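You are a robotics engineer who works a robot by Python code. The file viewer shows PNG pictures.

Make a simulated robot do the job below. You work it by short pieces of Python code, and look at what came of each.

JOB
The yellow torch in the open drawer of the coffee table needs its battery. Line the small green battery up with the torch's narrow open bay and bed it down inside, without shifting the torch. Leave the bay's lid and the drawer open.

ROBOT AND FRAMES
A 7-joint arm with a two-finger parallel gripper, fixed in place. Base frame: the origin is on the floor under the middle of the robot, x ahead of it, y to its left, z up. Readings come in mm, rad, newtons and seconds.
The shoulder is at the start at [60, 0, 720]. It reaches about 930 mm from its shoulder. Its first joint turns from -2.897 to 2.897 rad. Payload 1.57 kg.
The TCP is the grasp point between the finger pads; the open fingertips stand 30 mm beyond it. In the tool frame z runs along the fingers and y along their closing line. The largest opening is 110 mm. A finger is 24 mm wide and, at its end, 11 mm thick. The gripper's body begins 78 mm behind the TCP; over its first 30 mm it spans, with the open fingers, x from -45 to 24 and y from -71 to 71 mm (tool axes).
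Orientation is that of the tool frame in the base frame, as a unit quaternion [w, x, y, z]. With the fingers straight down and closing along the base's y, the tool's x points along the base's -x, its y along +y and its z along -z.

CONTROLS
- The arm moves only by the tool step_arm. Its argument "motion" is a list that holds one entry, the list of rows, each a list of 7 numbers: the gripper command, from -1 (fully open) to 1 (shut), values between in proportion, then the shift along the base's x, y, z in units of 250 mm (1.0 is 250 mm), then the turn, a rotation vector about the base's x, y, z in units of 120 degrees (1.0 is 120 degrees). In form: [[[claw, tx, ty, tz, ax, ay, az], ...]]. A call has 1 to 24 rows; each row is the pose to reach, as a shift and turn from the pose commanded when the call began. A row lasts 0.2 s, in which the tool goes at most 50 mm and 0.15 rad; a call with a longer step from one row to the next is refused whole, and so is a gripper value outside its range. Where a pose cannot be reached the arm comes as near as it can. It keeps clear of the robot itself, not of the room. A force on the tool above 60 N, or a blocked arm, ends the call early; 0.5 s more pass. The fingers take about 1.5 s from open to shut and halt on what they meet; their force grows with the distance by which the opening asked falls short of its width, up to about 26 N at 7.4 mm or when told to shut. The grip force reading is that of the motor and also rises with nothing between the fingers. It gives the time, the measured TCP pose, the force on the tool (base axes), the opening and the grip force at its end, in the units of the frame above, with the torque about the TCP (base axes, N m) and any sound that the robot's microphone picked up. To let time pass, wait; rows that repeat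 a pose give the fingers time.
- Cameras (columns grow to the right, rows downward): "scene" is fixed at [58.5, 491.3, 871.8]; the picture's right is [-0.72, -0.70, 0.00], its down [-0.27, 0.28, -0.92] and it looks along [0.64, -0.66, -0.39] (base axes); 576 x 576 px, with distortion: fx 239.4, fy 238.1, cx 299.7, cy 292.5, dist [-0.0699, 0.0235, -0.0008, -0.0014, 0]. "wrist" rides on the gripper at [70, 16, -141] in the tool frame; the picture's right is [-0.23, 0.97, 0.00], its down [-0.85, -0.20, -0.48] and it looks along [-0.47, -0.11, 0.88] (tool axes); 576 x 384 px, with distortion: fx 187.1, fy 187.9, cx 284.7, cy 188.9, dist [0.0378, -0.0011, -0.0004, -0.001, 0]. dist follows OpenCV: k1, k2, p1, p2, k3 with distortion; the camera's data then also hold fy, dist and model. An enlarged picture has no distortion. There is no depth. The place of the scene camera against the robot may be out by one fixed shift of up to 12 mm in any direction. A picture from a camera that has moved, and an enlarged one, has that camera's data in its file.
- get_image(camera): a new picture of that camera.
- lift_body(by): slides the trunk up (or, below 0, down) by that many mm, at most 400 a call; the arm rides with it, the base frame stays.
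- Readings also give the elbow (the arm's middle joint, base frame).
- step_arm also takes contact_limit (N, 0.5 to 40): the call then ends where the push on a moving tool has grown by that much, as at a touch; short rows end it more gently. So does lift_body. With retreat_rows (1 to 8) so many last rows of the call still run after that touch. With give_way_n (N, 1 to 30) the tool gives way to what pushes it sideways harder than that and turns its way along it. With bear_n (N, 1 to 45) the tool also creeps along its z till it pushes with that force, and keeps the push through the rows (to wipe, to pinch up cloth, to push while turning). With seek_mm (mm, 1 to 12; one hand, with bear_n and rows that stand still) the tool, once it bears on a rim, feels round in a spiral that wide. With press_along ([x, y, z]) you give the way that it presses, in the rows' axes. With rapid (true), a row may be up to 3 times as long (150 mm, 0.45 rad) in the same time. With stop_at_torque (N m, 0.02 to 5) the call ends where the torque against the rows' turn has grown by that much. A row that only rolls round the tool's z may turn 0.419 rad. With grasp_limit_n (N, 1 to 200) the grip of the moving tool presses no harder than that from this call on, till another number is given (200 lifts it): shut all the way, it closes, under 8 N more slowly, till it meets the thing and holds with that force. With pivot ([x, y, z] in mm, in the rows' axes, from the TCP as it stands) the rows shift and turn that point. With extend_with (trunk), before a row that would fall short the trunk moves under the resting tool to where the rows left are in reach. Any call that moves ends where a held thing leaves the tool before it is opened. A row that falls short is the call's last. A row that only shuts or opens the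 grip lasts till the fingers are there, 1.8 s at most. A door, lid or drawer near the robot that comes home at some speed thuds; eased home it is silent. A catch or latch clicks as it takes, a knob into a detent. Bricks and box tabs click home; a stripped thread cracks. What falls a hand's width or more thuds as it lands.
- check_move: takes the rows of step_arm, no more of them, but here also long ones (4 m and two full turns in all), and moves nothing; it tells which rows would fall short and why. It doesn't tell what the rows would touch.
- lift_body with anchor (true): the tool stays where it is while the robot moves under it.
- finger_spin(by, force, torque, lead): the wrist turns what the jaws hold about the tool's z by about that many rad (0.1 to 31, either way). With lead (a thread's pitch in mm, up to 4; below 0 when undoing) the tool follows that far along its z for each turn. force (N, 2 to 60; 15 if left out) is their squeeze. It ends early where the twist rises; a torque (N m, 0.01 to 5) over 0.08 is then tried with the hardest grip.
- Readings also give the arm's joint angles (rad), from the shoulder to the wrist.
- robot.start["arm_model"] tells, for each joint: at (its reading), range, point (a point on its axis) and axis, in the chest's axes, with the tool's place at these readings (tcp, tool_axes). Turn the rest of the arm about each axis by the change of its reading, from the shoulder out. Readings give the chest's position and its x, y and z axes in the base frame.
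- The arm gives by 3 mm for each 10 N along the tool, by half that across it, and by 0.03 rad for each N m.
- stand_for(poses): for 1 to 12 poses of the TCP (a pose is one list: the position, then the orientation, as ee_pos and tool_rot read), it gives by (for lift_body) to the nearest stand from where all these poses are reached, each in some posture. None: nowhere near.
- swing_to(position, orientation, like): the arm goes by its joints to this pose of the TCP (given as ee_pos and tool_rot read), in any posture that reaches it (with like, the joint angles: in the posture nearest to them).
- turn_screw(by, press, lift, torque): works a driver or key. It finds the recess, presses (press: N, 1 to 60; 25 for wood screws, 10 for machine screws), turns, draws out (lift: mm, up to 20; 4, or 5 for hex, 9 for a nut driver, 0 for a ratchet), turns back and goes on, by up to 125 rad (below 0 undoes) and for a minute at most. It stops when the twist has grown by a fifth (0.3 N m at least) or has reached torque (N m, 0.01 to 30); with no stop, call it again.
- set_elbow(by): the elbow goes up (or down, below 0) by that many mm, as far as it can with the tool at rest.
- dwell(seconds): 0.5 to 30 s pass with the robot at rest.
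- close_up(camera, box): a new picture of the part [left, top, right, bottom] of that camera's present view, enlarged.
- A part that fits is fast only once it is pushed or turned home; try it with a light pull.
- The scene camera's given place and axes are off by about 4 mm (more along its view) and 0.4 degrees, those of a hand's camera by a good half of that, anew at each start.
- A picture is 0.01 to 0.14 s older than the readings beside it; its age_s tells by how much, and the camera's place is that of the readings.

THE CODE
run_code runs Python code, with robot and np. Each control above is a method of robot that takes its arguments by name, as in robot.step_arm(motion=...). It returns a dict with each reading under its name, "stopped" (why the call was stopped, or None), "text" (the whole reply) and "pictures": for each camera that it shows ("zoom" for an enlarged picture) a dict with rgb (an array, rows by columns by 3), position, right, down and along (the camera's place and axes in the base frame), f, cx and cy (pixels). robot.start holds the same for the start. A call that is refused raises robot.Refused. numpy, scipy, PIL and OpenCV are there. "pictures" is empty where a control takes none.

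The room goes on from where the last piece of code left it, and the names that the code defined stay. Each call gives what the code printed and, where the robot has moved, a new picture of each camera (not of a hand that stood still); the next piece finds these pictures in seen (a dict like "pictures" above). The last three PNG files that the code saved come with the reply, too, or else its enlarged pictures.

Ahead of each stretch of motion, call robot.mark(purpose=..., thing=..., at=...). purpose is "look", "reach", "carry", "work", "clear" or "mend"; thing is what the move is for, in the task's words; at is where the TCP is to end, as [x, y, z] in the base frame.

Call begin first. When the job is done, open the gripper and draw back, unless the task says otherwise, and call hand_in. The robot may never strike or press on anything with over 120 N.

Request:
begin()

```text
The code runs in /workdir/runs/start0.
t: 0.0
ee_pos: [379.5, 111.4, 546.7]
tool_rot: [0.001, 0.0, 1.0, -0.001]
wrist_force: [0.1, -0.2, -0.5]
wrist_torque: [0.01, 0.01, 0.0]
gripper_width: 110.1
gripper_force: 0.0
joint angles: [-0.29, -0.23, 0.473, 2.079, -0.026, 0.813, 0.307]
elbow: [98.3, 10.5, 1016.1]
trunk travel left (down, up): [-127.0, 463.0]
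chest position: [-0.8, 14.0, 722.0]
chest axes: [[1.0, 0.0001, 0.0003], [-0.0001, 0.9998, -0.0201], [-0.0003, 0.0201, 0.9998]]
at 0 s; pictures: scene, wrist
```

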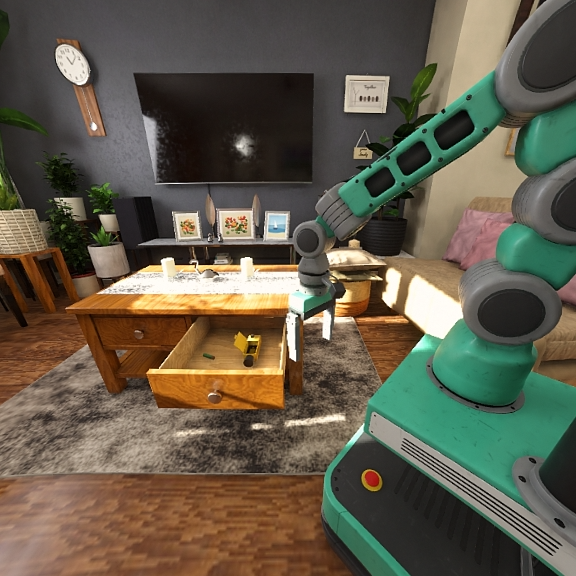

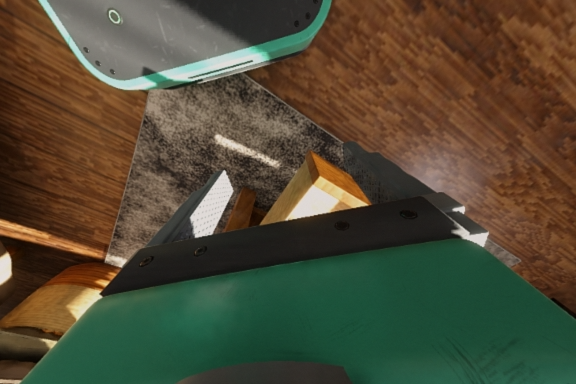

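```python
from PIL import Image
print(robot.start.keys())
print(robot.start['arm_model'])
for k,v in robot.start['pictures'].items(): print(k,{a:b for a,b in v.items() if a!='rgb'})
z1=robot.close_up(camera='scene',box=[140,270,310,440])
z2=robot.close_up(camera='scene',box=[190,305,275,390])
print(z1['text'])
for i,z in enumerate([z1,z2]):
    p=z['pictures']['zoom']; print({a:b for a,b in p.items() if a!='rgb'}, p['rgb'].shape)
    Image.fromarray(p['rgb']).save(f'z{i}.png')
```

```text
dict_keys(['stopped', 'text', 't', 'ee_pos', 'tool_rot', 'wrist_force', 'wrist_torque', 'gripper_width', 'gripper_force', 'joint angles', 'elbow', 'trunk travel left (down, up)', 'chest position', 'chest axes', 'pictures', 'arm_model'])
{'at': [-0.28903, -0.23056, 0.47298, 2.07851, -0.02601, 0.81315, 0.30805], 'range': [[-2.86234, 2.86234], [-1.46608, 2.05949], [-0.45379, 1.65806], [0.03491, 2.56563], [-1.46608, 1.46608], [-2.00713, 2.00713], [-3.00197, 3.00197]], 'point': [[60.2, -11.1, -166.9], [60.2, -14.4, -2.9], [26.0, -27.7, 149.1], [96.6, -9.6, 292.4], [326.2, 62.1, 121.2], [379.8, 81.2, 68.9], [379.9, 84.0, -1.0]], 'axis': [[-0.0003, 0.0201, -0.9998], [-0.2849, 0.9583, 0.0194], [-0.2849, 0.9583, 0.0194], [-0.2849, 0.9583, 0.0194], [-0.6537, -0.1795, -0.7352], [-0.303, 0.9523, 0.037], [0.0018, 0.0393, -0.9992]], 'slides': [False, False, False, False, False, False, False], 'tcp': [380.2, 90.8, -173.9], 'tool_axes': [[-1.0, 0.0002, -0.0017], [0.0002, 0.9992, 0.0393], [0.0018, 0.0393, -0.9992]]}
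scene {'position': array([ 58.5, 491.3, 871.8]), 'right': array([-0.7168, -0.6973,  0.    ]), 'down': array([-0.2727,  0.2803, -0.9204]), 'along': array([ 0.6418, -0.6597, -0.3911]), 'f': 239.4, 'cx': 299.7, 'cy': 292.5, 'fy': 238.1, 'dist': array([-0.0699,  0.0235, -0.0008, -0.0014,  0.    ]), 'model': 'radial', 'age_s': 0.043}
wrist {'position': array([308.7, 129.1, 687.7]), 'right': array([2.262e-01, 9.740e-01, 7.000e-04]), 'down': array([ 0.8541, -0.1987,  0.4806]), 'along': array([ 0.4682, -0.1081, -0.8769]), 'f': 187.1, 'cx': 284.7, 'cy': 188.9, 'fy': 187.9, 'dist': array([ 0.0378, -0.0011, -0.0004, -0.001 ,  0.    ]), 'model': 'radial', 'age_s': 0.029}
3.23 times; it has an f, cx and cy of its own
{'position': array([ 58.5, 491.3, 871.8]), 'right': array([-0.7168, -0.6973,  0.    ]), 'down': array([-0.2727,  0.2803, -0.9204]), 'along': array([ 0.6418, -0.6597, -0.3911]), 'f': 773.4, 'cx': 539.7, 'cy': 74.6, 'age_s': 0.043} (576, 576, 3)
{'position': array([ 58.5, 491.3, 871.8]), 'right': array([-0.7168, -0.6973,  0.    ]), 'down': array([-0.2727,  0.2803, -0.9204]), 'along': array([ 0.6418, -0.6597, -0.3911]), 'f': 1570.7, 'cx': 736.9, 'cy': -82.9, 'age_s': 0.043} (576, 576, 3)
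at 0 s; pictures: z0.png, z1.png
```

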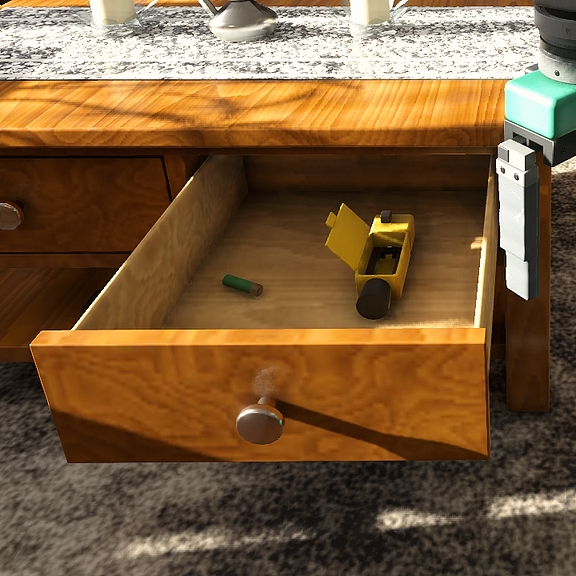

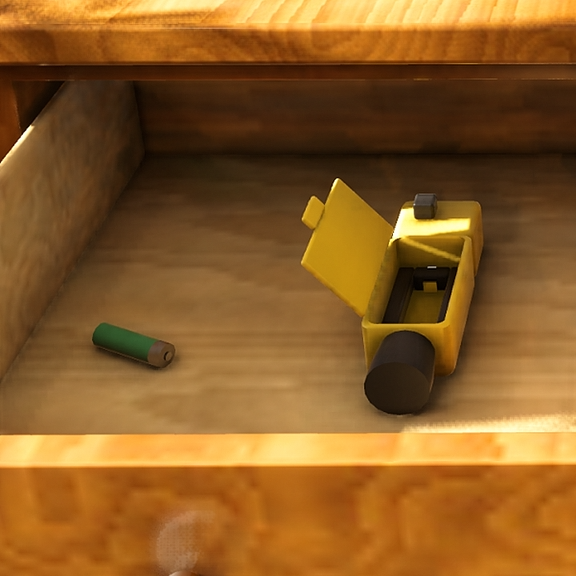

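```python
import cv2
from scipy.spatial.transform import Rotation as Rot
np.set_printoptions(precision=3,suppress=True)
def camR(p): 
    M=np.stack([p['right'],p['down'],p['along']],1); u,s,vt=np.linalg.svd(M); return u@vt
def Kmat(p): return np.array([[p['f'],0,p['cx']],[0,p.get('fy',p['f']),p['cy']],[0,0,1.]])
def ray(p,u,v):
    d=p.get('dist',None)
    n=cv2.undistortPoints(np.array([[[u,v]]],float),Kmat(p),None if d is None else np.array(d,float))[0,0]
    r=camR(p)@np.array([n[0],n[1],1.]); return r/np.linalg.norm(r)
def onz(p,u,v,z):
    r=ray(p,u,v); o=np.array(p['position']); return o+r*(z-o[2])/r[2]
def proj(p,X):
    X=np.atleast_2d(np.array(X,float)); c=(X-np.array(p['position']))@camR(p)
    d=p.get('dist',None)
    return cv2.projectPoints(c,np.zeros(3),np.zeros(3),Kmat(p),np.zeros(5) if d is None else np.array(d,float))[0][:,0]
def tri(obs):
    A=np.zeros((3,3));b=np.zeros(3)
    for p,u,v in obs:
        r=ray(p,u,v);M=np.eye(3)-np.outer(r,r);A+=M;b+=M@np.array(p['position'])
    X=np.linalg.solve(A,b)
    return X,[np.linalg.norm(np.cross(ray(p,u,v),X-np.array(p['position']))) for p,u,v in obs]
def zoom(cam,box,name=None):
    p=robot.close_up(camera=cam,box=[int(b) for b in box])['pictures']['zoom']
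    if name: Image.fromarray(p['rgb']).save(name)
    return p
S0=robot.start['pictures']['scene'];W0=robot.start['pictures']['wrist']
Z1=z1['pictures']['zoom'];Z2=z2['pictures']['zoom']
print('leg foot',onz(Z1,507,411,0),onz(Z1,549,411,0))
print('drawer front corner',tri([(Z1,486,328),(W0,310,150)]), tri([(Z1,486,343),(W0,310,150)]))
for z in (250,300,330,350): print(z,onz(Z2,132,345,z),onz(Z2,420,295,z+20))
Z3=zoom('scene',[228,326,272,370],'a.png')
Z4=zoom('scene',[193,340,225,372],'b.png')
Z5=zoom('wrist',[220,130,400,250],'c.png')
```

```text
leg foot [668.197 -68.631   0.   ] [ 625.317 -110.346    0.   ]
drawer front corner (array([412.146, 158.245, 437.027]), [np.float64(23.085029926708597), np.float64(23.085029926708547)]) (array([416.041, 158.055, 419.924]), [np.float64(20.995506945723275), np.float64(20.995506945723307)])
250 [875.735 186.322 250.   ] [766.681  47.624 270.   ]
300 [810.019 210.846 300.   ] [707.843  84.486 320.   ]
330 [770.59 225.56 330.  ] [672.54  106.604 350.   ]
350 [744.304 235.37  350.   ] [649.004 121.348 370.   ]
at 0 s; pictures: a.png, b.png, c.png
```

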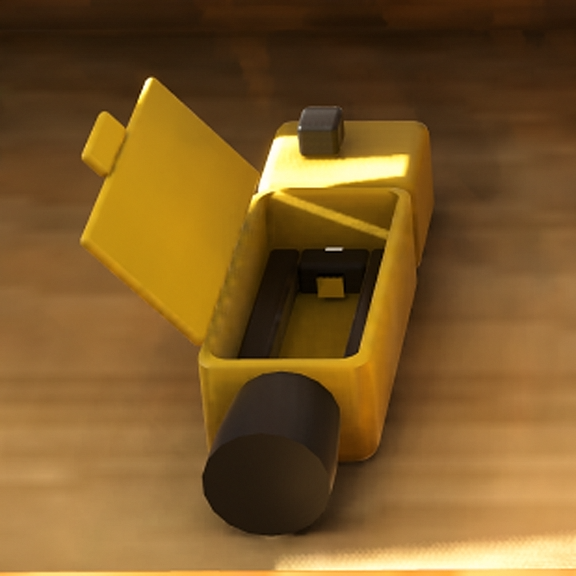

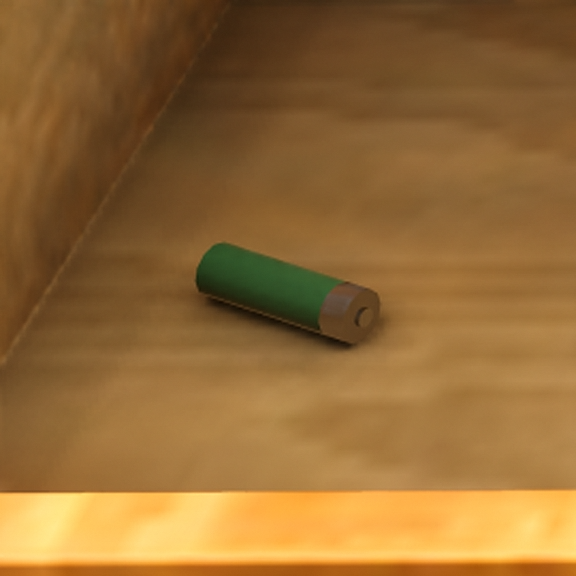

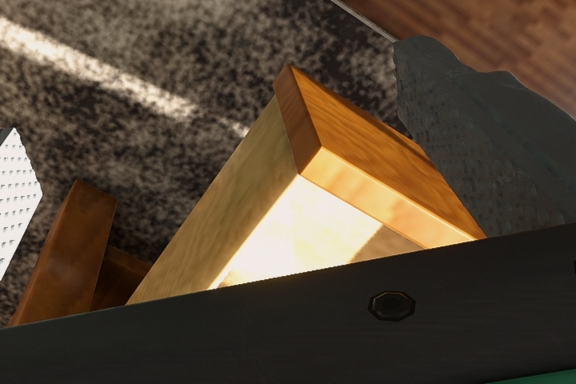

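```python
print(tri([(Z1,486,343),(Z5,322,147)]))
print(tri([(Z1,486,328),(Z5,300,174)]))
print(tri([(Z1,489,460),(Z5,291,64)]))
zt=tri([(Z1,486,343),(Z5,322,147)])[0][2]
print('left front',onz(Z1,31,345,zt),onz(Z1,40,331,zt))
for z in (440,460,480): print('table edge',z,onz(Z1,0,130,z),onz(Z1,490,124,z))
```

```text
(array([447.351, 156.505, 409.032]), [np.float64(0.04611681597122074), np.float64(0.046116815971330154)])
(array([461.194, 143.476, 408.   ]), [np.float64(0.4513602922530515), np.float64(0.4513602922530055)])
(array([446.437, 157.706, 274.482]), [np.float64(0.6806675170155541), np.float64(0.6806675170156841)])
left front [719.289 424.407 409.032] [732.839 414.039 409.032]
table edge 440 [1119.034  346.72   440.   ] [702.004 -81.717 440.   ]
table edge 460 [1069.913  353.417  460.   ] [672.198 -55.176 460.   ]
table edge 480 [1020.791  360.113  480.   ] [642.392 -28.635 480.   ]
at 0 s; pictures: none, as the robot has not moved
```

```python
O=np.array([447.35,156.5,0]); T=np.array([719.29-447.35,424.4-156.5,0]);T/=np.linalg.norm(T); S=np.array([T[1],-T[0],0])
def st(X): X=np.array(X); return np.array([(X-O)@S,(X-O)@T,X[2]])
for zf in (285,295,305,315):
    a=onz(Z4,212,268,zf+7);b=onz(Z4,364,316,zf+7)
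    print(zf,'bat',a,b,np.linalg.norm(a-b),np.degrees(np.arctan2(*(b-a)[[1,0]])),st((a+b)/2))
    print('  wall base',st(onz(Z2,146,155,zf)),st(onz(Z2,0,378,zf)), 'back',st(onz(Z2,570,157,zf)))
    c=[onz(Z3,*q,zf+45) for q in [(200,362),(368,364),(412,187),(258,190)]]
    print('  rim',[st(x) for x in c])
for z in (455,465,475): print('table edge',z,st(onz(Z1,0,130,z)),st(onz(Z1,490,124,z)))
Z6=zoom('scene',[260,190,370,370],'a.png')
Z7=zoom('scene',[60,230,330,420],'b.png')
```

```text
285 bat [843.702 215.345 292.   ] [797.166 197.047 292.   ] 50.004056332788934 -158.535446056426 [226.426 300.654 292.   ]
  wall base [443.772 368.106 285.   ] [206.231 369.851 285.   ] back [439.245  69.261 285.   ]
  rim [array([194.041, 158.468, 330.   ]), array([192.848, 110.957, 330.   ]), array([279.228, 111.44 , 330.   ]), array([277.926, 158.519, 330.   ])]
295 bat [830.16  220.104 302.   ] [784.426 202.122 302.   ] 49.14162003867387 -158.53544605642605 [213.701 294.743 302.   ]
  wall base [427.495 361.116 295.   ] [194.002 362.832 295.   ] back [423.045  67.364 295.   ]
  rim [array([181.021, 154.767, 340.   ]), array([179.85 , 108.133, 340.   ]), array([264.635, 108.607, 340.   ]), array([263.358, 154.817, 340.   ])]
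305 bat [816.617 224.864 312.   ] [771.686 207.197 312.   ] 48.27918374455885 -158.535446056426 [200.976 288.832 312.   ]
  wall base [411.217 354.127 305.   ] [181.772 355.812 305.   ] back [406.844  65.467 305.   ]
  rim [array([168.001, 151.067, 350.   ]), array([166.852, 105.309, 350.   ]), array([250.042, 105.774, 350.   ]), array([248.789, 151.115, 350.   ])]
315 bat [803.074 229.623 322.   ] [758.946 212.272 322.   ] 47.41674745044378 -158.53544605642603 [188.25  282.922 322.   ]
  wall base [394.939 347.137 315.   ] [169.543 348.793 315.   ] back [390.644  63.57  315.   ]
  rim [array([154.98 , 147.366, 360.   ]), array([153.854, 102.485, 360.   ]), array([235.45 , 102.941, 360.   ]), array([234.221, 147.414, 360.   ])]
table edge 455 [306.443 589.269 455.   ] [318.547  12.275 455.   ]
table edge 465 [286.821 574.122 465.   ] [298.635  10.972 465.   ]
table edge 475 [267.199 558.976 475.   ] [278.722   9.669 475.   ]
at 0 s; pictures: a.png, b.png
```

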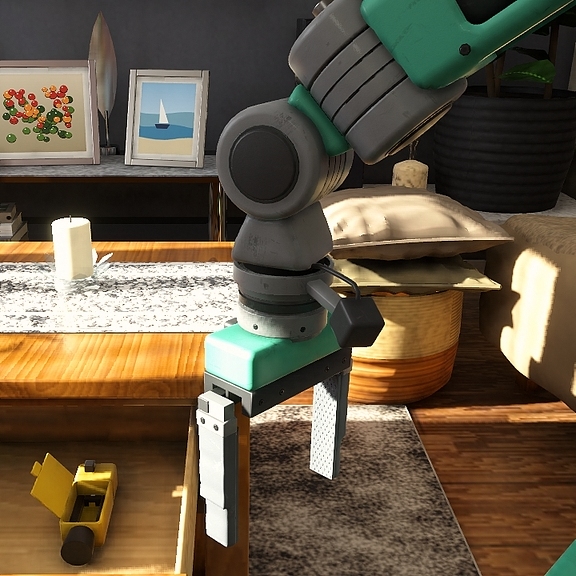

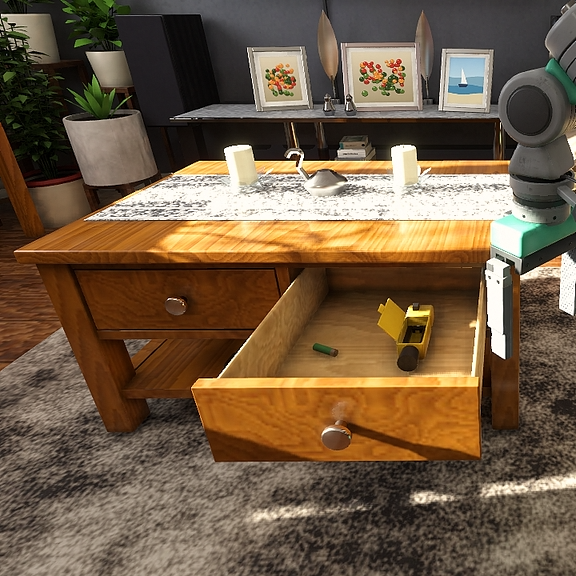

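```python
def toolR(yaw,pitch,roll=0):
    # yaw: heading that the fingers lean toward; pitch: lean of fingers from straight down
    R0=np.array([[-1,0,0],[0,1,0],[0,0,-1.]])
    return Rot.from_euler('z',yaw,degrees=True)*Rot.from_euler('x',roll,degrees=True)*Rot.from_euler('y',-pitch,degrees=True)*Rot.from_matrix(R0)
def q(R): x=R.as_quat(); return [float(x[3]),*map(float,x[:3])]
def Rq(w): return Rot.from_quat([*w[1:],w[0]])
cur=robot.start
cmdP=np.array(cur['ee_pos'],float);cmdR=Rq(cur['tool_rot'])
def row(P,R,g): return [float(g),*map(float,(np.array(P)-cmdP)/250),*map(float,(R*cmdR.inv()).as_rotvec()/np.radians(120))]
for pit in (0,15,20,25,30,35):
    R=toolR(21.5,pit); P=np.array([814,209,297])-R.apply([3,0,26])
    print(pit,P,robot.stand_for(poses=[[*map(float,P),*q(R)]])['text'])
    print('   ',robot.check_move(motion=[[row(P,R,0)]])['text'])
```

```text
0 [816.791 210.1   323.   ] by: None
    would fall short: row 1 (row 1: the arm is stretched; short by 117.0 mm and 0.087 rad; no clear posture reaches the last pose from here; with extend_with the robot looks for a place from which the rows are in reach)
15 [810.435 207.596 322.891] by: None
    would fall short: row 1 (row 1: the arm is stretched; short by 55.0 mm and 0.052 rad; no clear posture reaches the last pose from here; with extend_with the robot looks for a place from which the rows are in reach)
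20 [808.349 206.774 322.458] by: None
    would fall short: row 1 (row 1: the arm is stretched; short by 30.0 mm and 0.035 rad; no clear posture reaches the last pose from here; it does with the tool turned by [0.192, -0.489, 0.0] rad about the base axes; with extend_with the robot looks for a place from which the rows are in reach)
25 [806.306 205.969 321.832] by: None
    would fall short: row 1 (row 1: the arm is stretched; short by 7.0 mm and 0.0 rad; the last pose is in reach with the trunk moved by -50.0 mm; with extend_with the robot looks for a place from which the rows are in reach)
30 [804.322 205.188 321.017] by: None
    every row is in reach
35 [802.411 204.435 320.019] by: -100.0
    every row is in reach
at 0 s; pictures: scene, wrist
```

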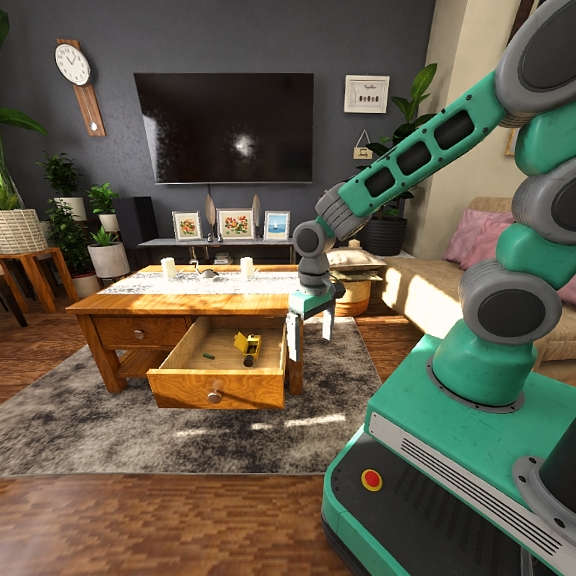

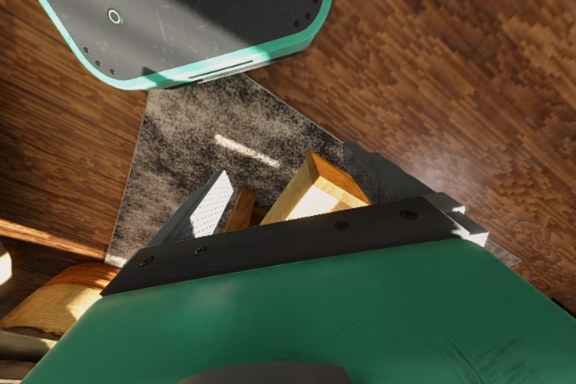

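```python
from scipy.spatial.transform import Slerp
from scipy.interpolate import PchipInterpolator
def G(w): return 1-2*w/110
cmdG=-1.
def show(r): 
    print({k:r[k] for k in ('stopped','t','ee_pos','tool_rot','wrist_force','wrist_torque','gripper_width','gripper_force','joint angles') if k in r})
def plan(wps,g=None,n=None,v=38,w=0.11,hold=0):
    Ps=[cmdP]+[np.array(p,float) for p,_ in wps];Rs=[cmdR]+[r for _,r in wps]
    d=[max(np.linalg.norm(Ps[i+1]-Ps[i])/v,(Rs[i+1]*Rs[i].inv()).magnitude()/w,1e-3) for i in range(len(wps))]
    u=np.r_[0,np.cumsum(d)]
    if n is None: n=int(min(24-hold,max(2,np.ceil(u[-1]*1.35))))
    f=PchipInterpolator(u,np.array(Ps));sl=Slerp(u,Rot.concatenate(Rs))
    rows=[]
    g=cmdG if g is None else g
    for i in range(1,n+1):
        x=i/n; e=0.4*x+0.6*(3*x*x-2*x**3); uu=min(e*u[-1],u[-1])
        rows.append(row(f(uu),sl(uu),g))
    rows+= [rows[-1]]*hold
    return rows,Ps[-1],Rs[-1],g
def go(wps,g=None,n=None,v=38,w=0.11,hold=0,**kw):
    global cmdP,cmdR,cmdG,cur
    rows,P,R,g=plan(wps,g,n,v,w,hold)
    c=robot.check_move(motion=[rows])['text']
    if 'every row is in reach' not in c: print('NOT MOVED',c); return None
    cur=robot.step_arm(motion=[rows],**kw)
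    cmdP,cmdR,cmdG=P,R,g
    if cur['stopped']: cmdP=np.array(cur['ee_pos'],float);cmdR=Rq(cur['tool_rot'])
    print(cur['text']); return cur
robot.mark(purpose='reach',thing='small green battery',at=[740,155,547])
go([([740,155,547],toolR(15,10))],g=G(40))
A0=robot.get_image(camera='wrist')['pictures']['wrist']
u,v=proj(A0,[705,88,320])[0];print(u,v)
A1=zoom('wrist',[u-72,v-48,u+72,v+48],'a.png')
u,v=proj(A0,[814,209,297])[0];print(u,v)
A2=zoom('wrist',[u-48,v-32,u+48,v+32],'b.png')
```

```text
t: 3.8
ee_pos: [741.2, 155.3, 546.0]
tool_rot: [0.088, -0.131, 0.988, 0.011]
wrist_force: [0.6, -0.5, 0.3]
wrist_torque: [0.03, 0.01, 0.01]
gripper_width: 40.0
gripper_force: 0.0
joint angles: [-0.188, 0.976, 0.133, 0.719, -0.079, 1.133, 0.002]
elbow: [341.7, 52.9, 846.6]
joints allow a turn about the tool's z of: [2.967, -2.967]
trunk travel left (down, up): [-127.0, 463.0]
chest position: [-0.5, 14.1, 722.0]
chest axes: [[1.0, 0.0, 0.0002], [0.0, 0.9998, -0.0202], [-0.0002, 0.0202, 0.9998]]
238.24271014645242 81.68726339268767
303.42918167622116 140.94466604252005
at 4 s; pictures: scene, wrist, a.png, b.png
```

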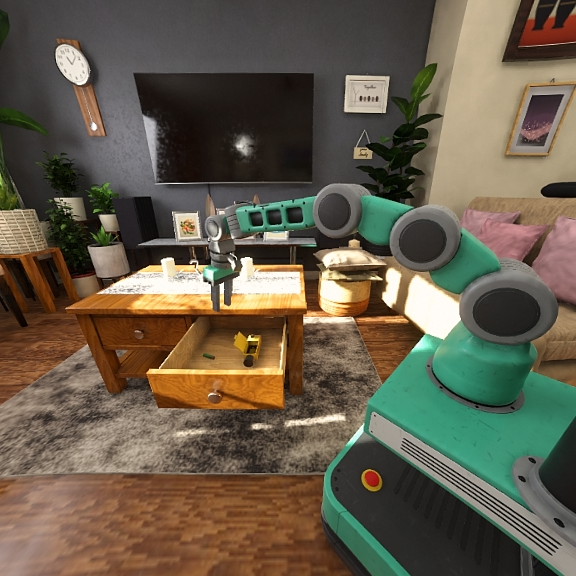

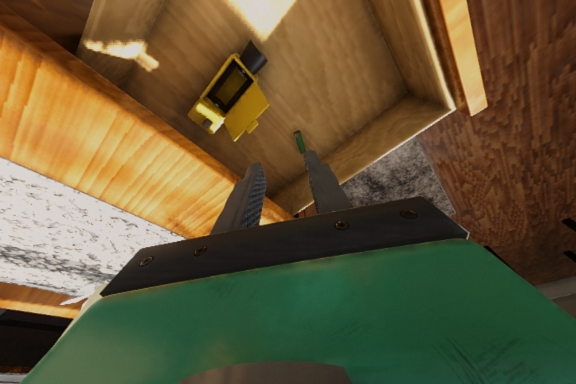

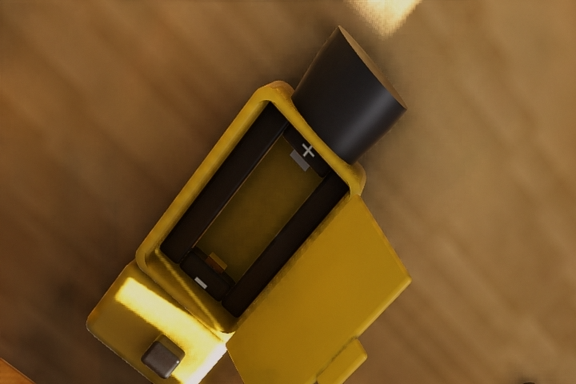

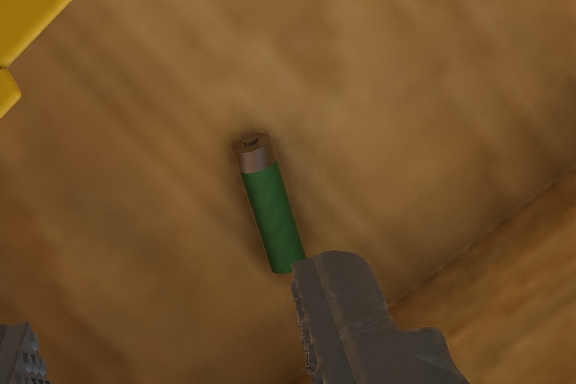

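```python
A3=zoom('wrist',[229-48,86-32,229+48,86+32],'a.png')
robot.mark(purpose='reach',thing='small green battery',at=[740,155,447])
cur=robot.lift_body(by=-100);print(cur['text'])
cmdP=cmdP+[0,0,-100]
B0=robot.get_image(camera='wrist')['pictures']['wrist']
u,v=proj(B0,[702,80,320])[0];print(u,v)
B1=zoom('wrist',[u-72,v-48,u+72,v+48],'b.png')
u,v=proj(B0,[814,209,297])[0];print(u,v)
B2=zoom('wrist',[u-48,v-32,u+48,v+32],'c.png')
```

```text
t: 5.5
ee_pos: [742.1, 154.6, 445.9]
tool_rot: [0.088, -0.131, 0.988, 0.011]
wrist_force: [0.0, 0.3, 0.9]
wrist_torque: [-0.01, 0.07, 0.03]
gripper_width: 40.0
gripper_force: 0.1
joint angles: [-0.19, 0.976, 0.136, 0.714, -0.079, 1.136, 0.002]
elbow: [340.0, 54.4, 741.6]
trunk travel left (down, up): [-27.0, 563.0]
chest position: [-0.6, 12.3, 620.2]
chest axes: [[1.0, 0.0, 0.0002], [0.0, 0.9998, -0.0203], [-0.0002, 0.0203, 0.9998]]
219.65807133704698 95.81509796350225
310.89729042169307 166.94646313083408
at 6 s; pictures: scene, wrist, a.png, b.png, c.png
```

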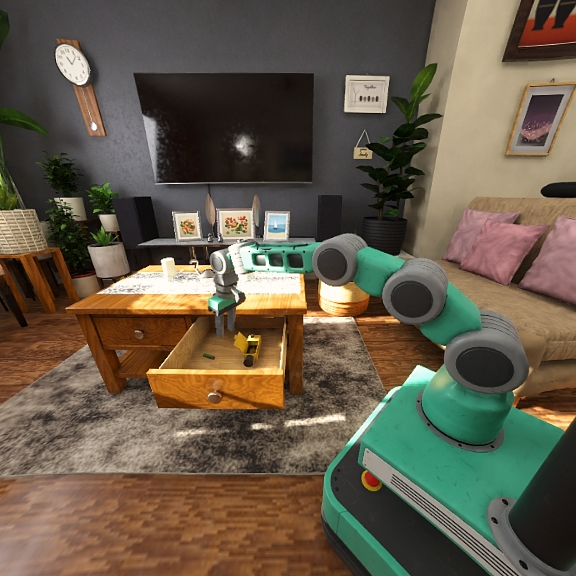

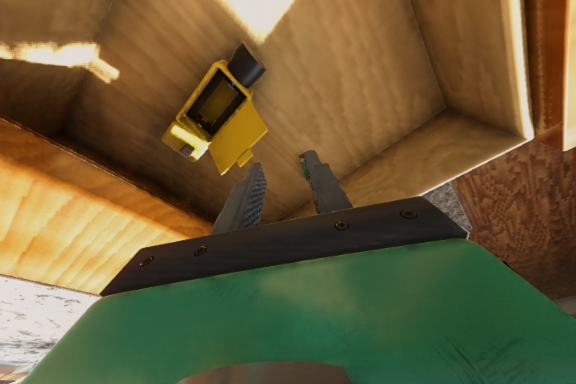

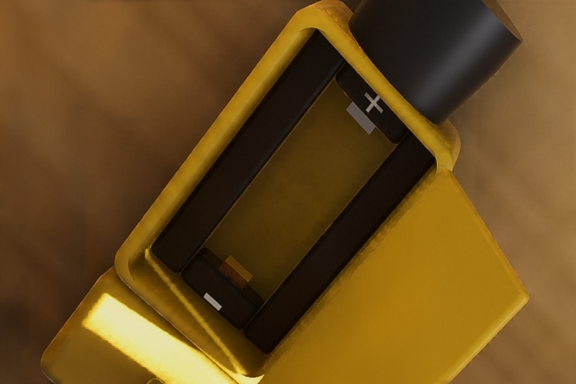

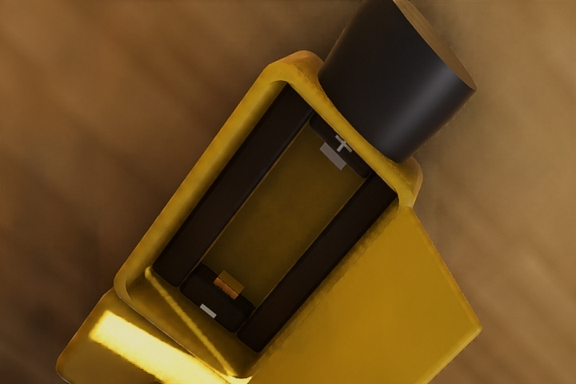

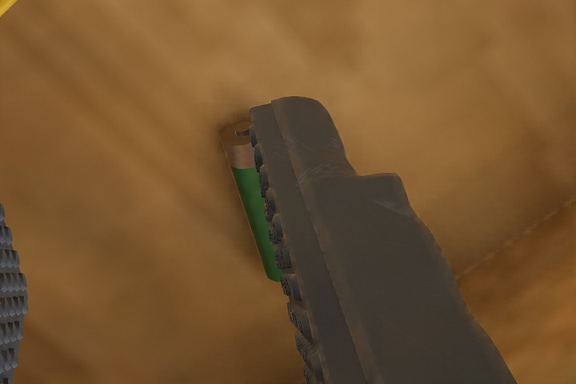

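```python
def big(p,box,name,sc=3,gamma=0.55,pts=None,lines=None):
    im=p['rgb'][box[1]:box[3],box[0]:box[2]].astype(float)/255
    im=(im**gamma*255).astype(np.uint8)
    im=np.ascontiguousarray(cv2.resize(im,None,fx=sc,fy=sc,interpolation=cv2.INTER_CUBIC))
    f=lambda u,v:(int(round((u-box[0]+.5)*sc-.5)),int(round((v-box[1]+.5)*sc-.5)))
    for u in range((box[0]+19)//20*20,box[2],20):
        x=f(u,0)[0];cv2.line(im,(x,0),(x,8),(255,255,255),1);cv2.putText(im,str(u),(x-12,20),0,0.38,(255,255,255),1)
    for v in range((box[1]+19)//20*20,box[3],20):
        y=f(0,v)[1];cv2.line(im,(0,y),(8,y),(255,255,255),1);cv2.putText(im,str(v),(10,y+4),0,0.38,(255,255,255),1)
    if pts is not None:
        for u,v in proj(p,pts): cv2.circle(im,f(u,v),3,(0,255,255),1)
    if lines is not None:
        for L in lines:
            uv=proj(p,L)
            for a,b in zip(uv[:-1],uv[1:]): cv2.line(im,f(*a),f(*b),(0,255,255),1,cv2.LINE_AA)
    Image.fromarray(im).save(name)
B3=zoom('wrist',[168,67,264,131])
big(B3,[100,0,480,384],'a.png')
big(A3,[100,0,480,384],'b.png')
big(Z3,[160,160,460,480],'c.png')
print(tri([(Z3,334,249),(A3,212,301),(B1,208,311)]))
print(tri([(A3,212,301),(B1,208,311)]))
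print(tri([(A3,373,103),(B1,342,144)]))
print('nub',tri([(Z4,365,317),(A2,250,142),(B2,243,127)]))
```

```text
(array([747.019,  43.59 , 301.116]), [np.float64(5.481950758673989), np.float64(2.2515511071510916), np.float64(3.2618488320798655)])
(array([746.179,  40.783, 300.415]), [np.float64(0.5764464787433097), np.float64(0.5764464787429682)])
(array([692.574,  94.273, 299.852]), [np.float64(0.7160083397959316), np.float64(0.7160083397957951)])
nub (array([797.727, 194.484, 289.087]), [np.float64(2.305994944102277), np.float64(0.6617650590098925), np.float64(1.7840252084739774)])
at 6 s; pictures: a.png, b.png, c.png
```

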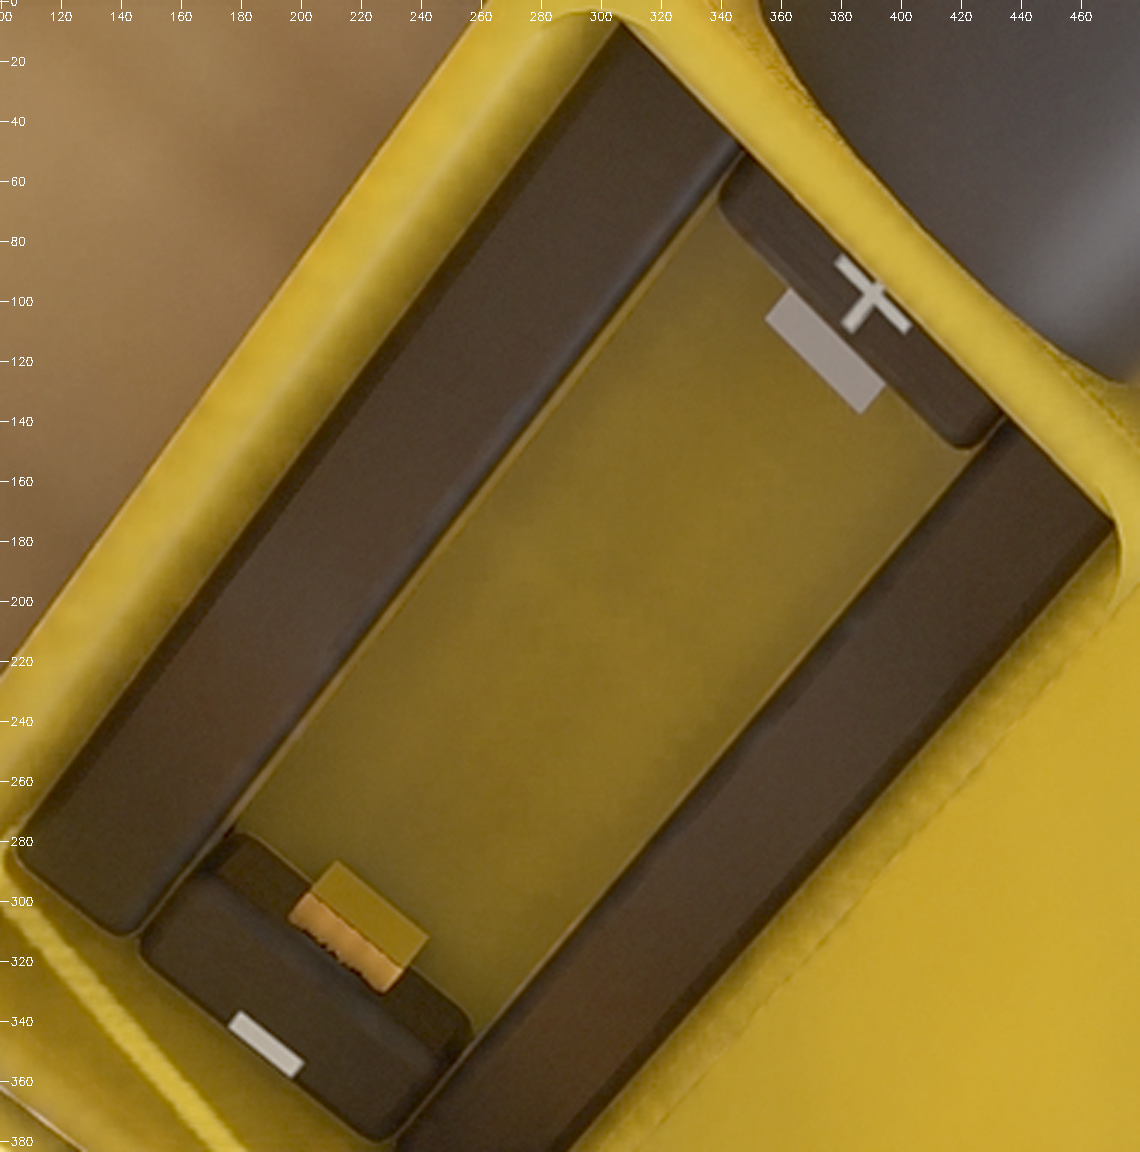

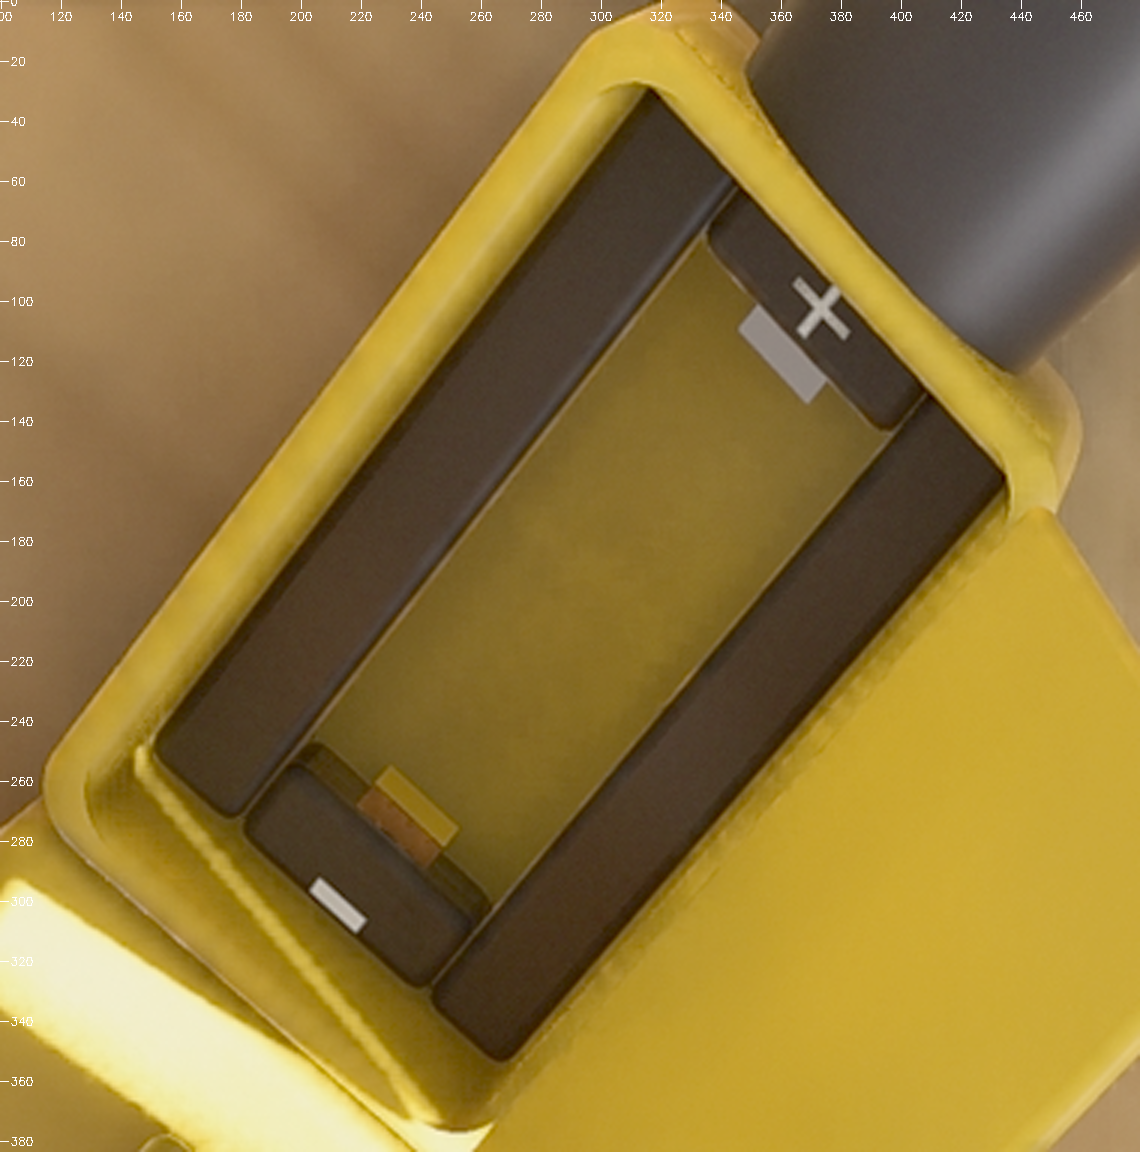

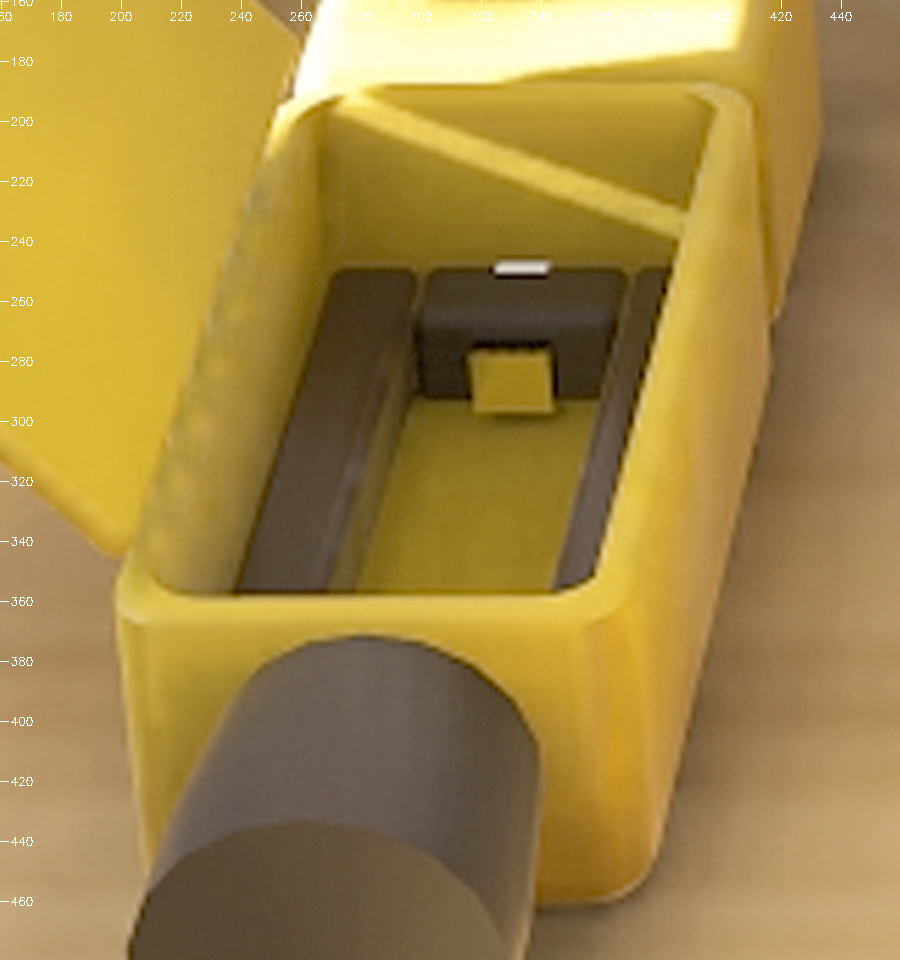

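```python
zc=301
mi=onz(B3,188,347.5,zc);pl=onz(B3,390.5,98,zc)
print(mi,pl,onz(A3,212,301,zc),onz(A3,373,102.5,zc))
ax=(mi-pl);L=np.linalg.norm(ax);ax/=L;lat=np.array([-ax[1],ax[0],0]);C=(mi+pl)/2
print(L,np.degrees(np.arctan2(ax[1],ax[0])),C,st(C))
def tf(X): X=np.array(X);return np.array([(X-C)@ax,(X-C)@lat,X[2]])
for nm,uv,z in [('rail R in',(178,272),zc),('rail R in',(340,57),zc),('rail R out',(105,280),zc),('rail R out',(303,11),zc),('rail L in',(260,343),zc),('rail L in',(425,150),zc),('rail L out',(291,380),zc),('rail L out',(470,176),zc),
  ('+block face',(350,80),zc),('+block face',(405,138),zc),('+tab',(354.5,106),zc-4),('+tab',(386.5,137.5),zc-4),('-tab',(212,286),zc-6),('-tab',(242,312),zc-6),('-block base',(190,282),zc-9),('-block top',(178,297),zc),('-block back',(180,346+3),zc)]:
    print(nm,tf(onz(B3,*uv,z)))
def shifted(p,d): p=dict(p);p['position']=np.array(p['position'])+d;return p
r=ray(Z3,333.5,248.5);dv=mi-Z3['position'];dS=dv-r*(dv@r);print('scene shift',dS)
Z3s=shifted(Z3,dS)
for nm,o in [('lid near',[(Z3s,82,241),(A3,529,298),(B1,482,329)]),('rim far L in',[(Z3s,266,193),(A3,255,376)]),('rim far R in',[(Z3s,399,192),(A3,127,268)]),('rim near R in',[(Z3s,358,357),(A3,311,24)]),('rim near L in',[(Z3s,210,356),(A3,438,165)]),('tab',[(Z3s,344,297),(B3,212,286)]),('tab top',[(Z3s,343,277),(B3,203,297)]),('block base',[(Z3s,300,292),(B3,257,342)])]:
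    X,e=tri(o);print(nm,tf(X),np.round(e,1))
for z in (278,282,286): print('base',z,tf(onz(Z3s,374,458,z)),tf(onz(Z3s,345,461,z)))
for z in (286,289,292):
    a=onz(A2,251,145,z);b=onz(A2,288,262,z);print(z,a,b,np.linalg.norm(a-b),np.degrees(np.arctan2(*(b-a)[[1,0]])), 'diam',np.linalg.norm(onz(A2,251,205,z)-onz(A2,286,196,z)))
    a=onz(Z4,364,316,z);b=onz(Z4,212,268,z);print('   ',a,b)
for z in (455,465,475): print('edge',z,st(onz(B0,0,117,z)),st(onz(B0,200,213,z)),st(onz(A0,0,27,z)),st(onz(A0,230,172,z)))
big(A2,[180,100,380,300],'a.png',sc=4)
big(B0,[0,0,576,300],'b.png',sc=2,gamma=.9)
big(A0,[0,0,576,300],'c.png',sc=2,gamma=.9)
```

```text
[745.406  40.534 301.   ] [691.697  94.431 301.   ] [746.437  41.348 301.   ] [692.845  94.923 301.   ]
76.0887023009655 -45.10063251041185 [718.552  67.483 301.   ] [253.742 130.726 301.   ]
rail R in [ 24.574 -10.918 301.   ]
rail R in [-36.534 -11.607 301.   ]
rail R out [ 37.908 -21.141 301.   ]
rail R out [-37.75  -21.422 301.   ]
rail L in [ 25.058  10.898 301.   ]
rail L in [-35.477  11.139 301.   ]
rail L out [ 27.338  21.071 301.   ]
rail L out [-38.496  21.036 301.   ]
+block face [-34.636  -7.72  301.   ]
+block face [-34.23    6.776 301.   ]
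+tab [-30.285  -4.302 297.   ]
+tab [-30.34    4.051 297.   ]
-tab [ 24.633  -4.173 295.   ]
-tab [ 24.774   3.954 295.   ]
-block base [ 28.958  -8.264 292.   ]
-block top [ 29.456  -7.912 301.   ]
-block back [ 39.696  -1.082 301.   ]
scene shift [-4.385 -7.838  0.77 ]
lid near [-44.862  54.692 363.169] [2.5 1.7 0.9]
rim far L in [ 39.586  21.277 320.49 ] [1.4 1.4]
rim far R in [ 41.122 -20.666 319.544] [0.7 0.7]
rim near R in [-42.845 -21.106 320.861] [0.9 0.9]
rim near L in [-42.666  21.547 321.567] [1.1 1.1]
tab [ 26.606  -4.35  290.929] [0.1 0.1]
tab top [ 26.87   -4.355 298.181] [0.3 0.3]
block base [ 30.998  10.373 289.67 ] [0.2 0.2]
base 278 [-34.073 -22.23  278.   ] [-35.318 -13.872 278.   ]
base 282 [-38.982 -23.271 282.   ] [-40.218 -14.97  282.   ]
base 286 [-43.89  -24.313 286.   ] [-45.118 -16.067 286.   ]
286 [799.87  194.646 286.   ] [845.558 212.444 286.   ] 49.0314121952499 21.283422196505796 diam 13.164382624275458
    [804.81  194.002 286.   ] [851.828 212.489 286.   ]
289 [798.68  194.279 289.   ] [844.014 211.938 289.   ] 48.65152005530722 21.283422196505867 diam 13.06238585807495
    [800.988 195.525 289.   ] [847.765 213.917 289.   ]
292 [797.491 193.911 292.   ] [842.47  211.433 292.   ] 48.27162791536477 21.283422196505846 diam 12.960389091874472
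    [797.166 197.047 292.   ] [843.702 215.345 292.   ]
edge 455 [283.196  59.58  455.   ] [275.012 173.966 455.   ] [309.268 -12.275 455.   ] [290.588 195.458 455.   ]
edge 465 [271.488  65.911 465.   ] [264.002 170.538 465.   ] [301.796  -5.516 465.   ] [283.973 192.697 465.   ]
edge 475 [259.78   72.243 475.   ] [252.992 167.11  475.   ] [294.325   1.243 475.   ] [277.358 189.935 475.   ]
at 6 s; pictures: a.png, b.png, c.png
```

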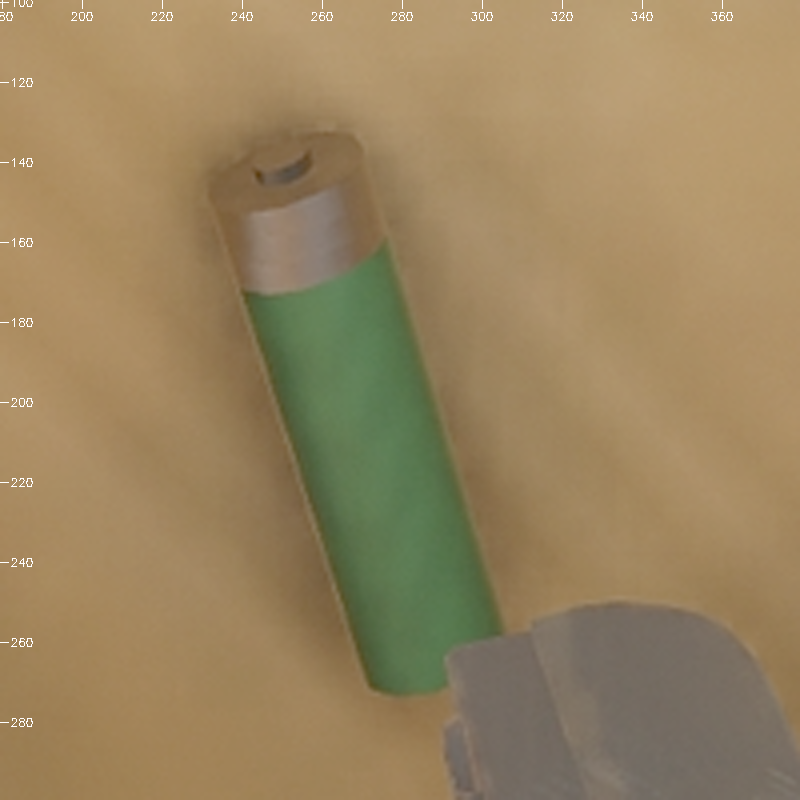

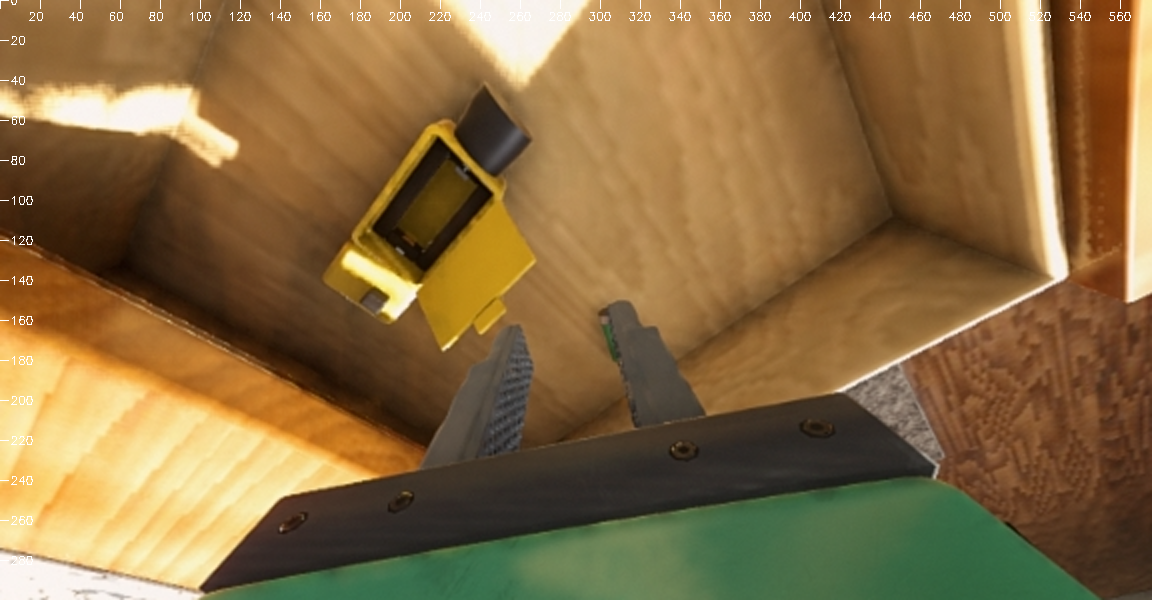

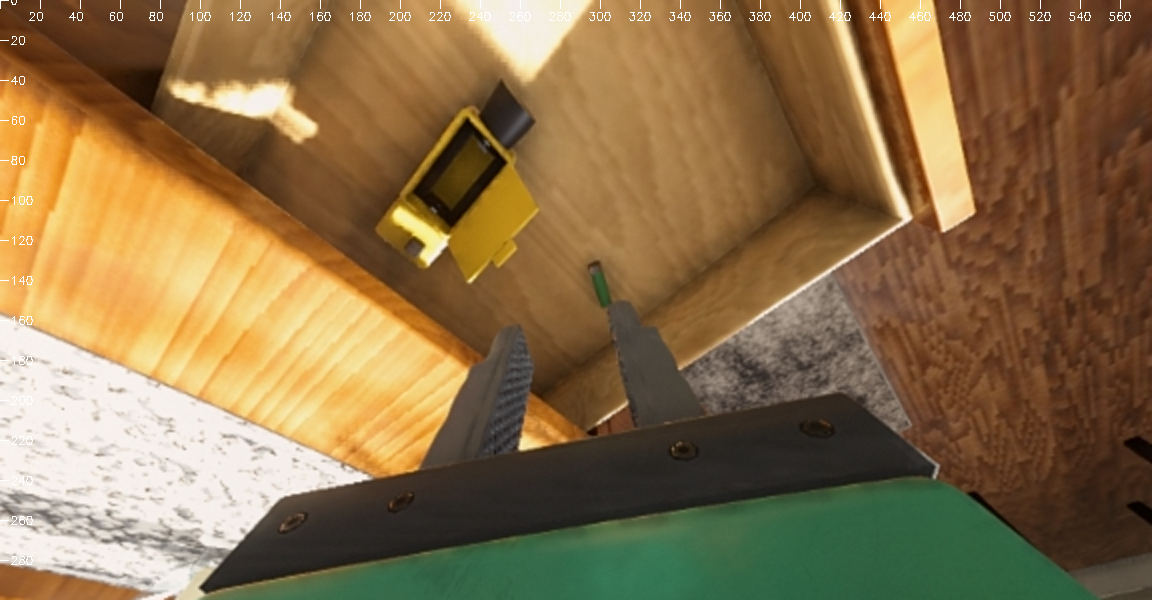

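```python
def toolray(p,r,u,v):
    R=Rq(r['tool_rot']);return R.inv().apply(np.array(p['position'])-np.array(r['ee_pos'])),R.inv().apply(ray(p,u,v))
def ontool(p,r,u,v,k,val):
    o,d=toolray(p,r,u,v);return o+d*(val-o[k])/d[k]
rB=cur
for uv in [(251,108),(272,102),(300,97),(328,110),(345,160),(357,176),(400,176),(412,208),(440,245),(462,297),(515,380),(314,380)]:
    print(uv,ontool(B2,rB,*uv,0,12))
def line3(o1,o2):
    ns=[];ds=[]
    for p,a,b in (o1,o2):
        n=np.cross(ray(p,*a),ray(p,*b));n/=np.linalg.norm(n);ns.append(n);ds.append(n@p['position'])
    d=np.cross(*ns);d/=np.linalg.norm(d)
    X=np.linalg.solve(np.array(ns+[d]),ds+[d@np.array([780,120,400])]);return st(X),d
print('top edge',line3((B0,(0,152),(190,238)),(A0,(0,53),(228,182))),line3((B0,(0,152),(190,238)),(Z1,(0,130),(490,124))))
print('bot edge',line3((B0,(0,117),(212,223)),(A0,(30,0),(238,176))))
print('wall top',line3((B0,(418,194),(524,139)),(Z1,(212,156),(77,328))))
print('wall base',line3((B0,(338,176),(445,108)),(Z2,(146,155),(0,378))))
print('corner',tri([(B0,445.5,107.5),(A0,408,94)]))
F1=zoom('wrist',[200,135,360,242],'a.png')
F2=zoom('scene',[200,285,256,341],'b.png')
```

```text
(251, 108) [12.    22.932 41.562]
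(272, 102) [12.    26.553 42.21 ]
(300, 97) [12.    31.192 41.529]
(328, 110) [12.    34.446 32.089]
(345, 160) [12.    33.467  9.71 ]
(357, 176) [12.   34.01  3.06]
(400, 176) [12.    39.203 -0.082]
(412, 208) [ 12.     38.479 -10.808]
(440, 245) [ 12.     39.205 -22.394]
(462, 297) [ 12.     38.443 -35.343]
(515, 380) [ 12.     38.941 -52.473]
(314, 380) [ 12.     21.242 -45.74 ]
top edge (array([298.926, 209.717, 463.482]), array([0.497, 0.848, 0.183])) (array([302.435, 211.279, 460.987]), array([ 0.751,  0.659, -0.04 ]))
bot edge (array([300.58 , 210.294, 435.274]), array([ 0.822,  0.533, -0.201]))
wall top (array([263.83 , 363.92 , 398.042]), array([-0.681,  0.731, -0.034]))
wall base (array([ 84.403, 471.106, 143.832]), array([-0.809,  0.465,  0.361]))
corner (array([724.993, 414.388, 266.024]), [np.float64(1.6541036084206182), np.float64(1.654103608420574)])
at 6 s; pictures: a.png, b.png
```

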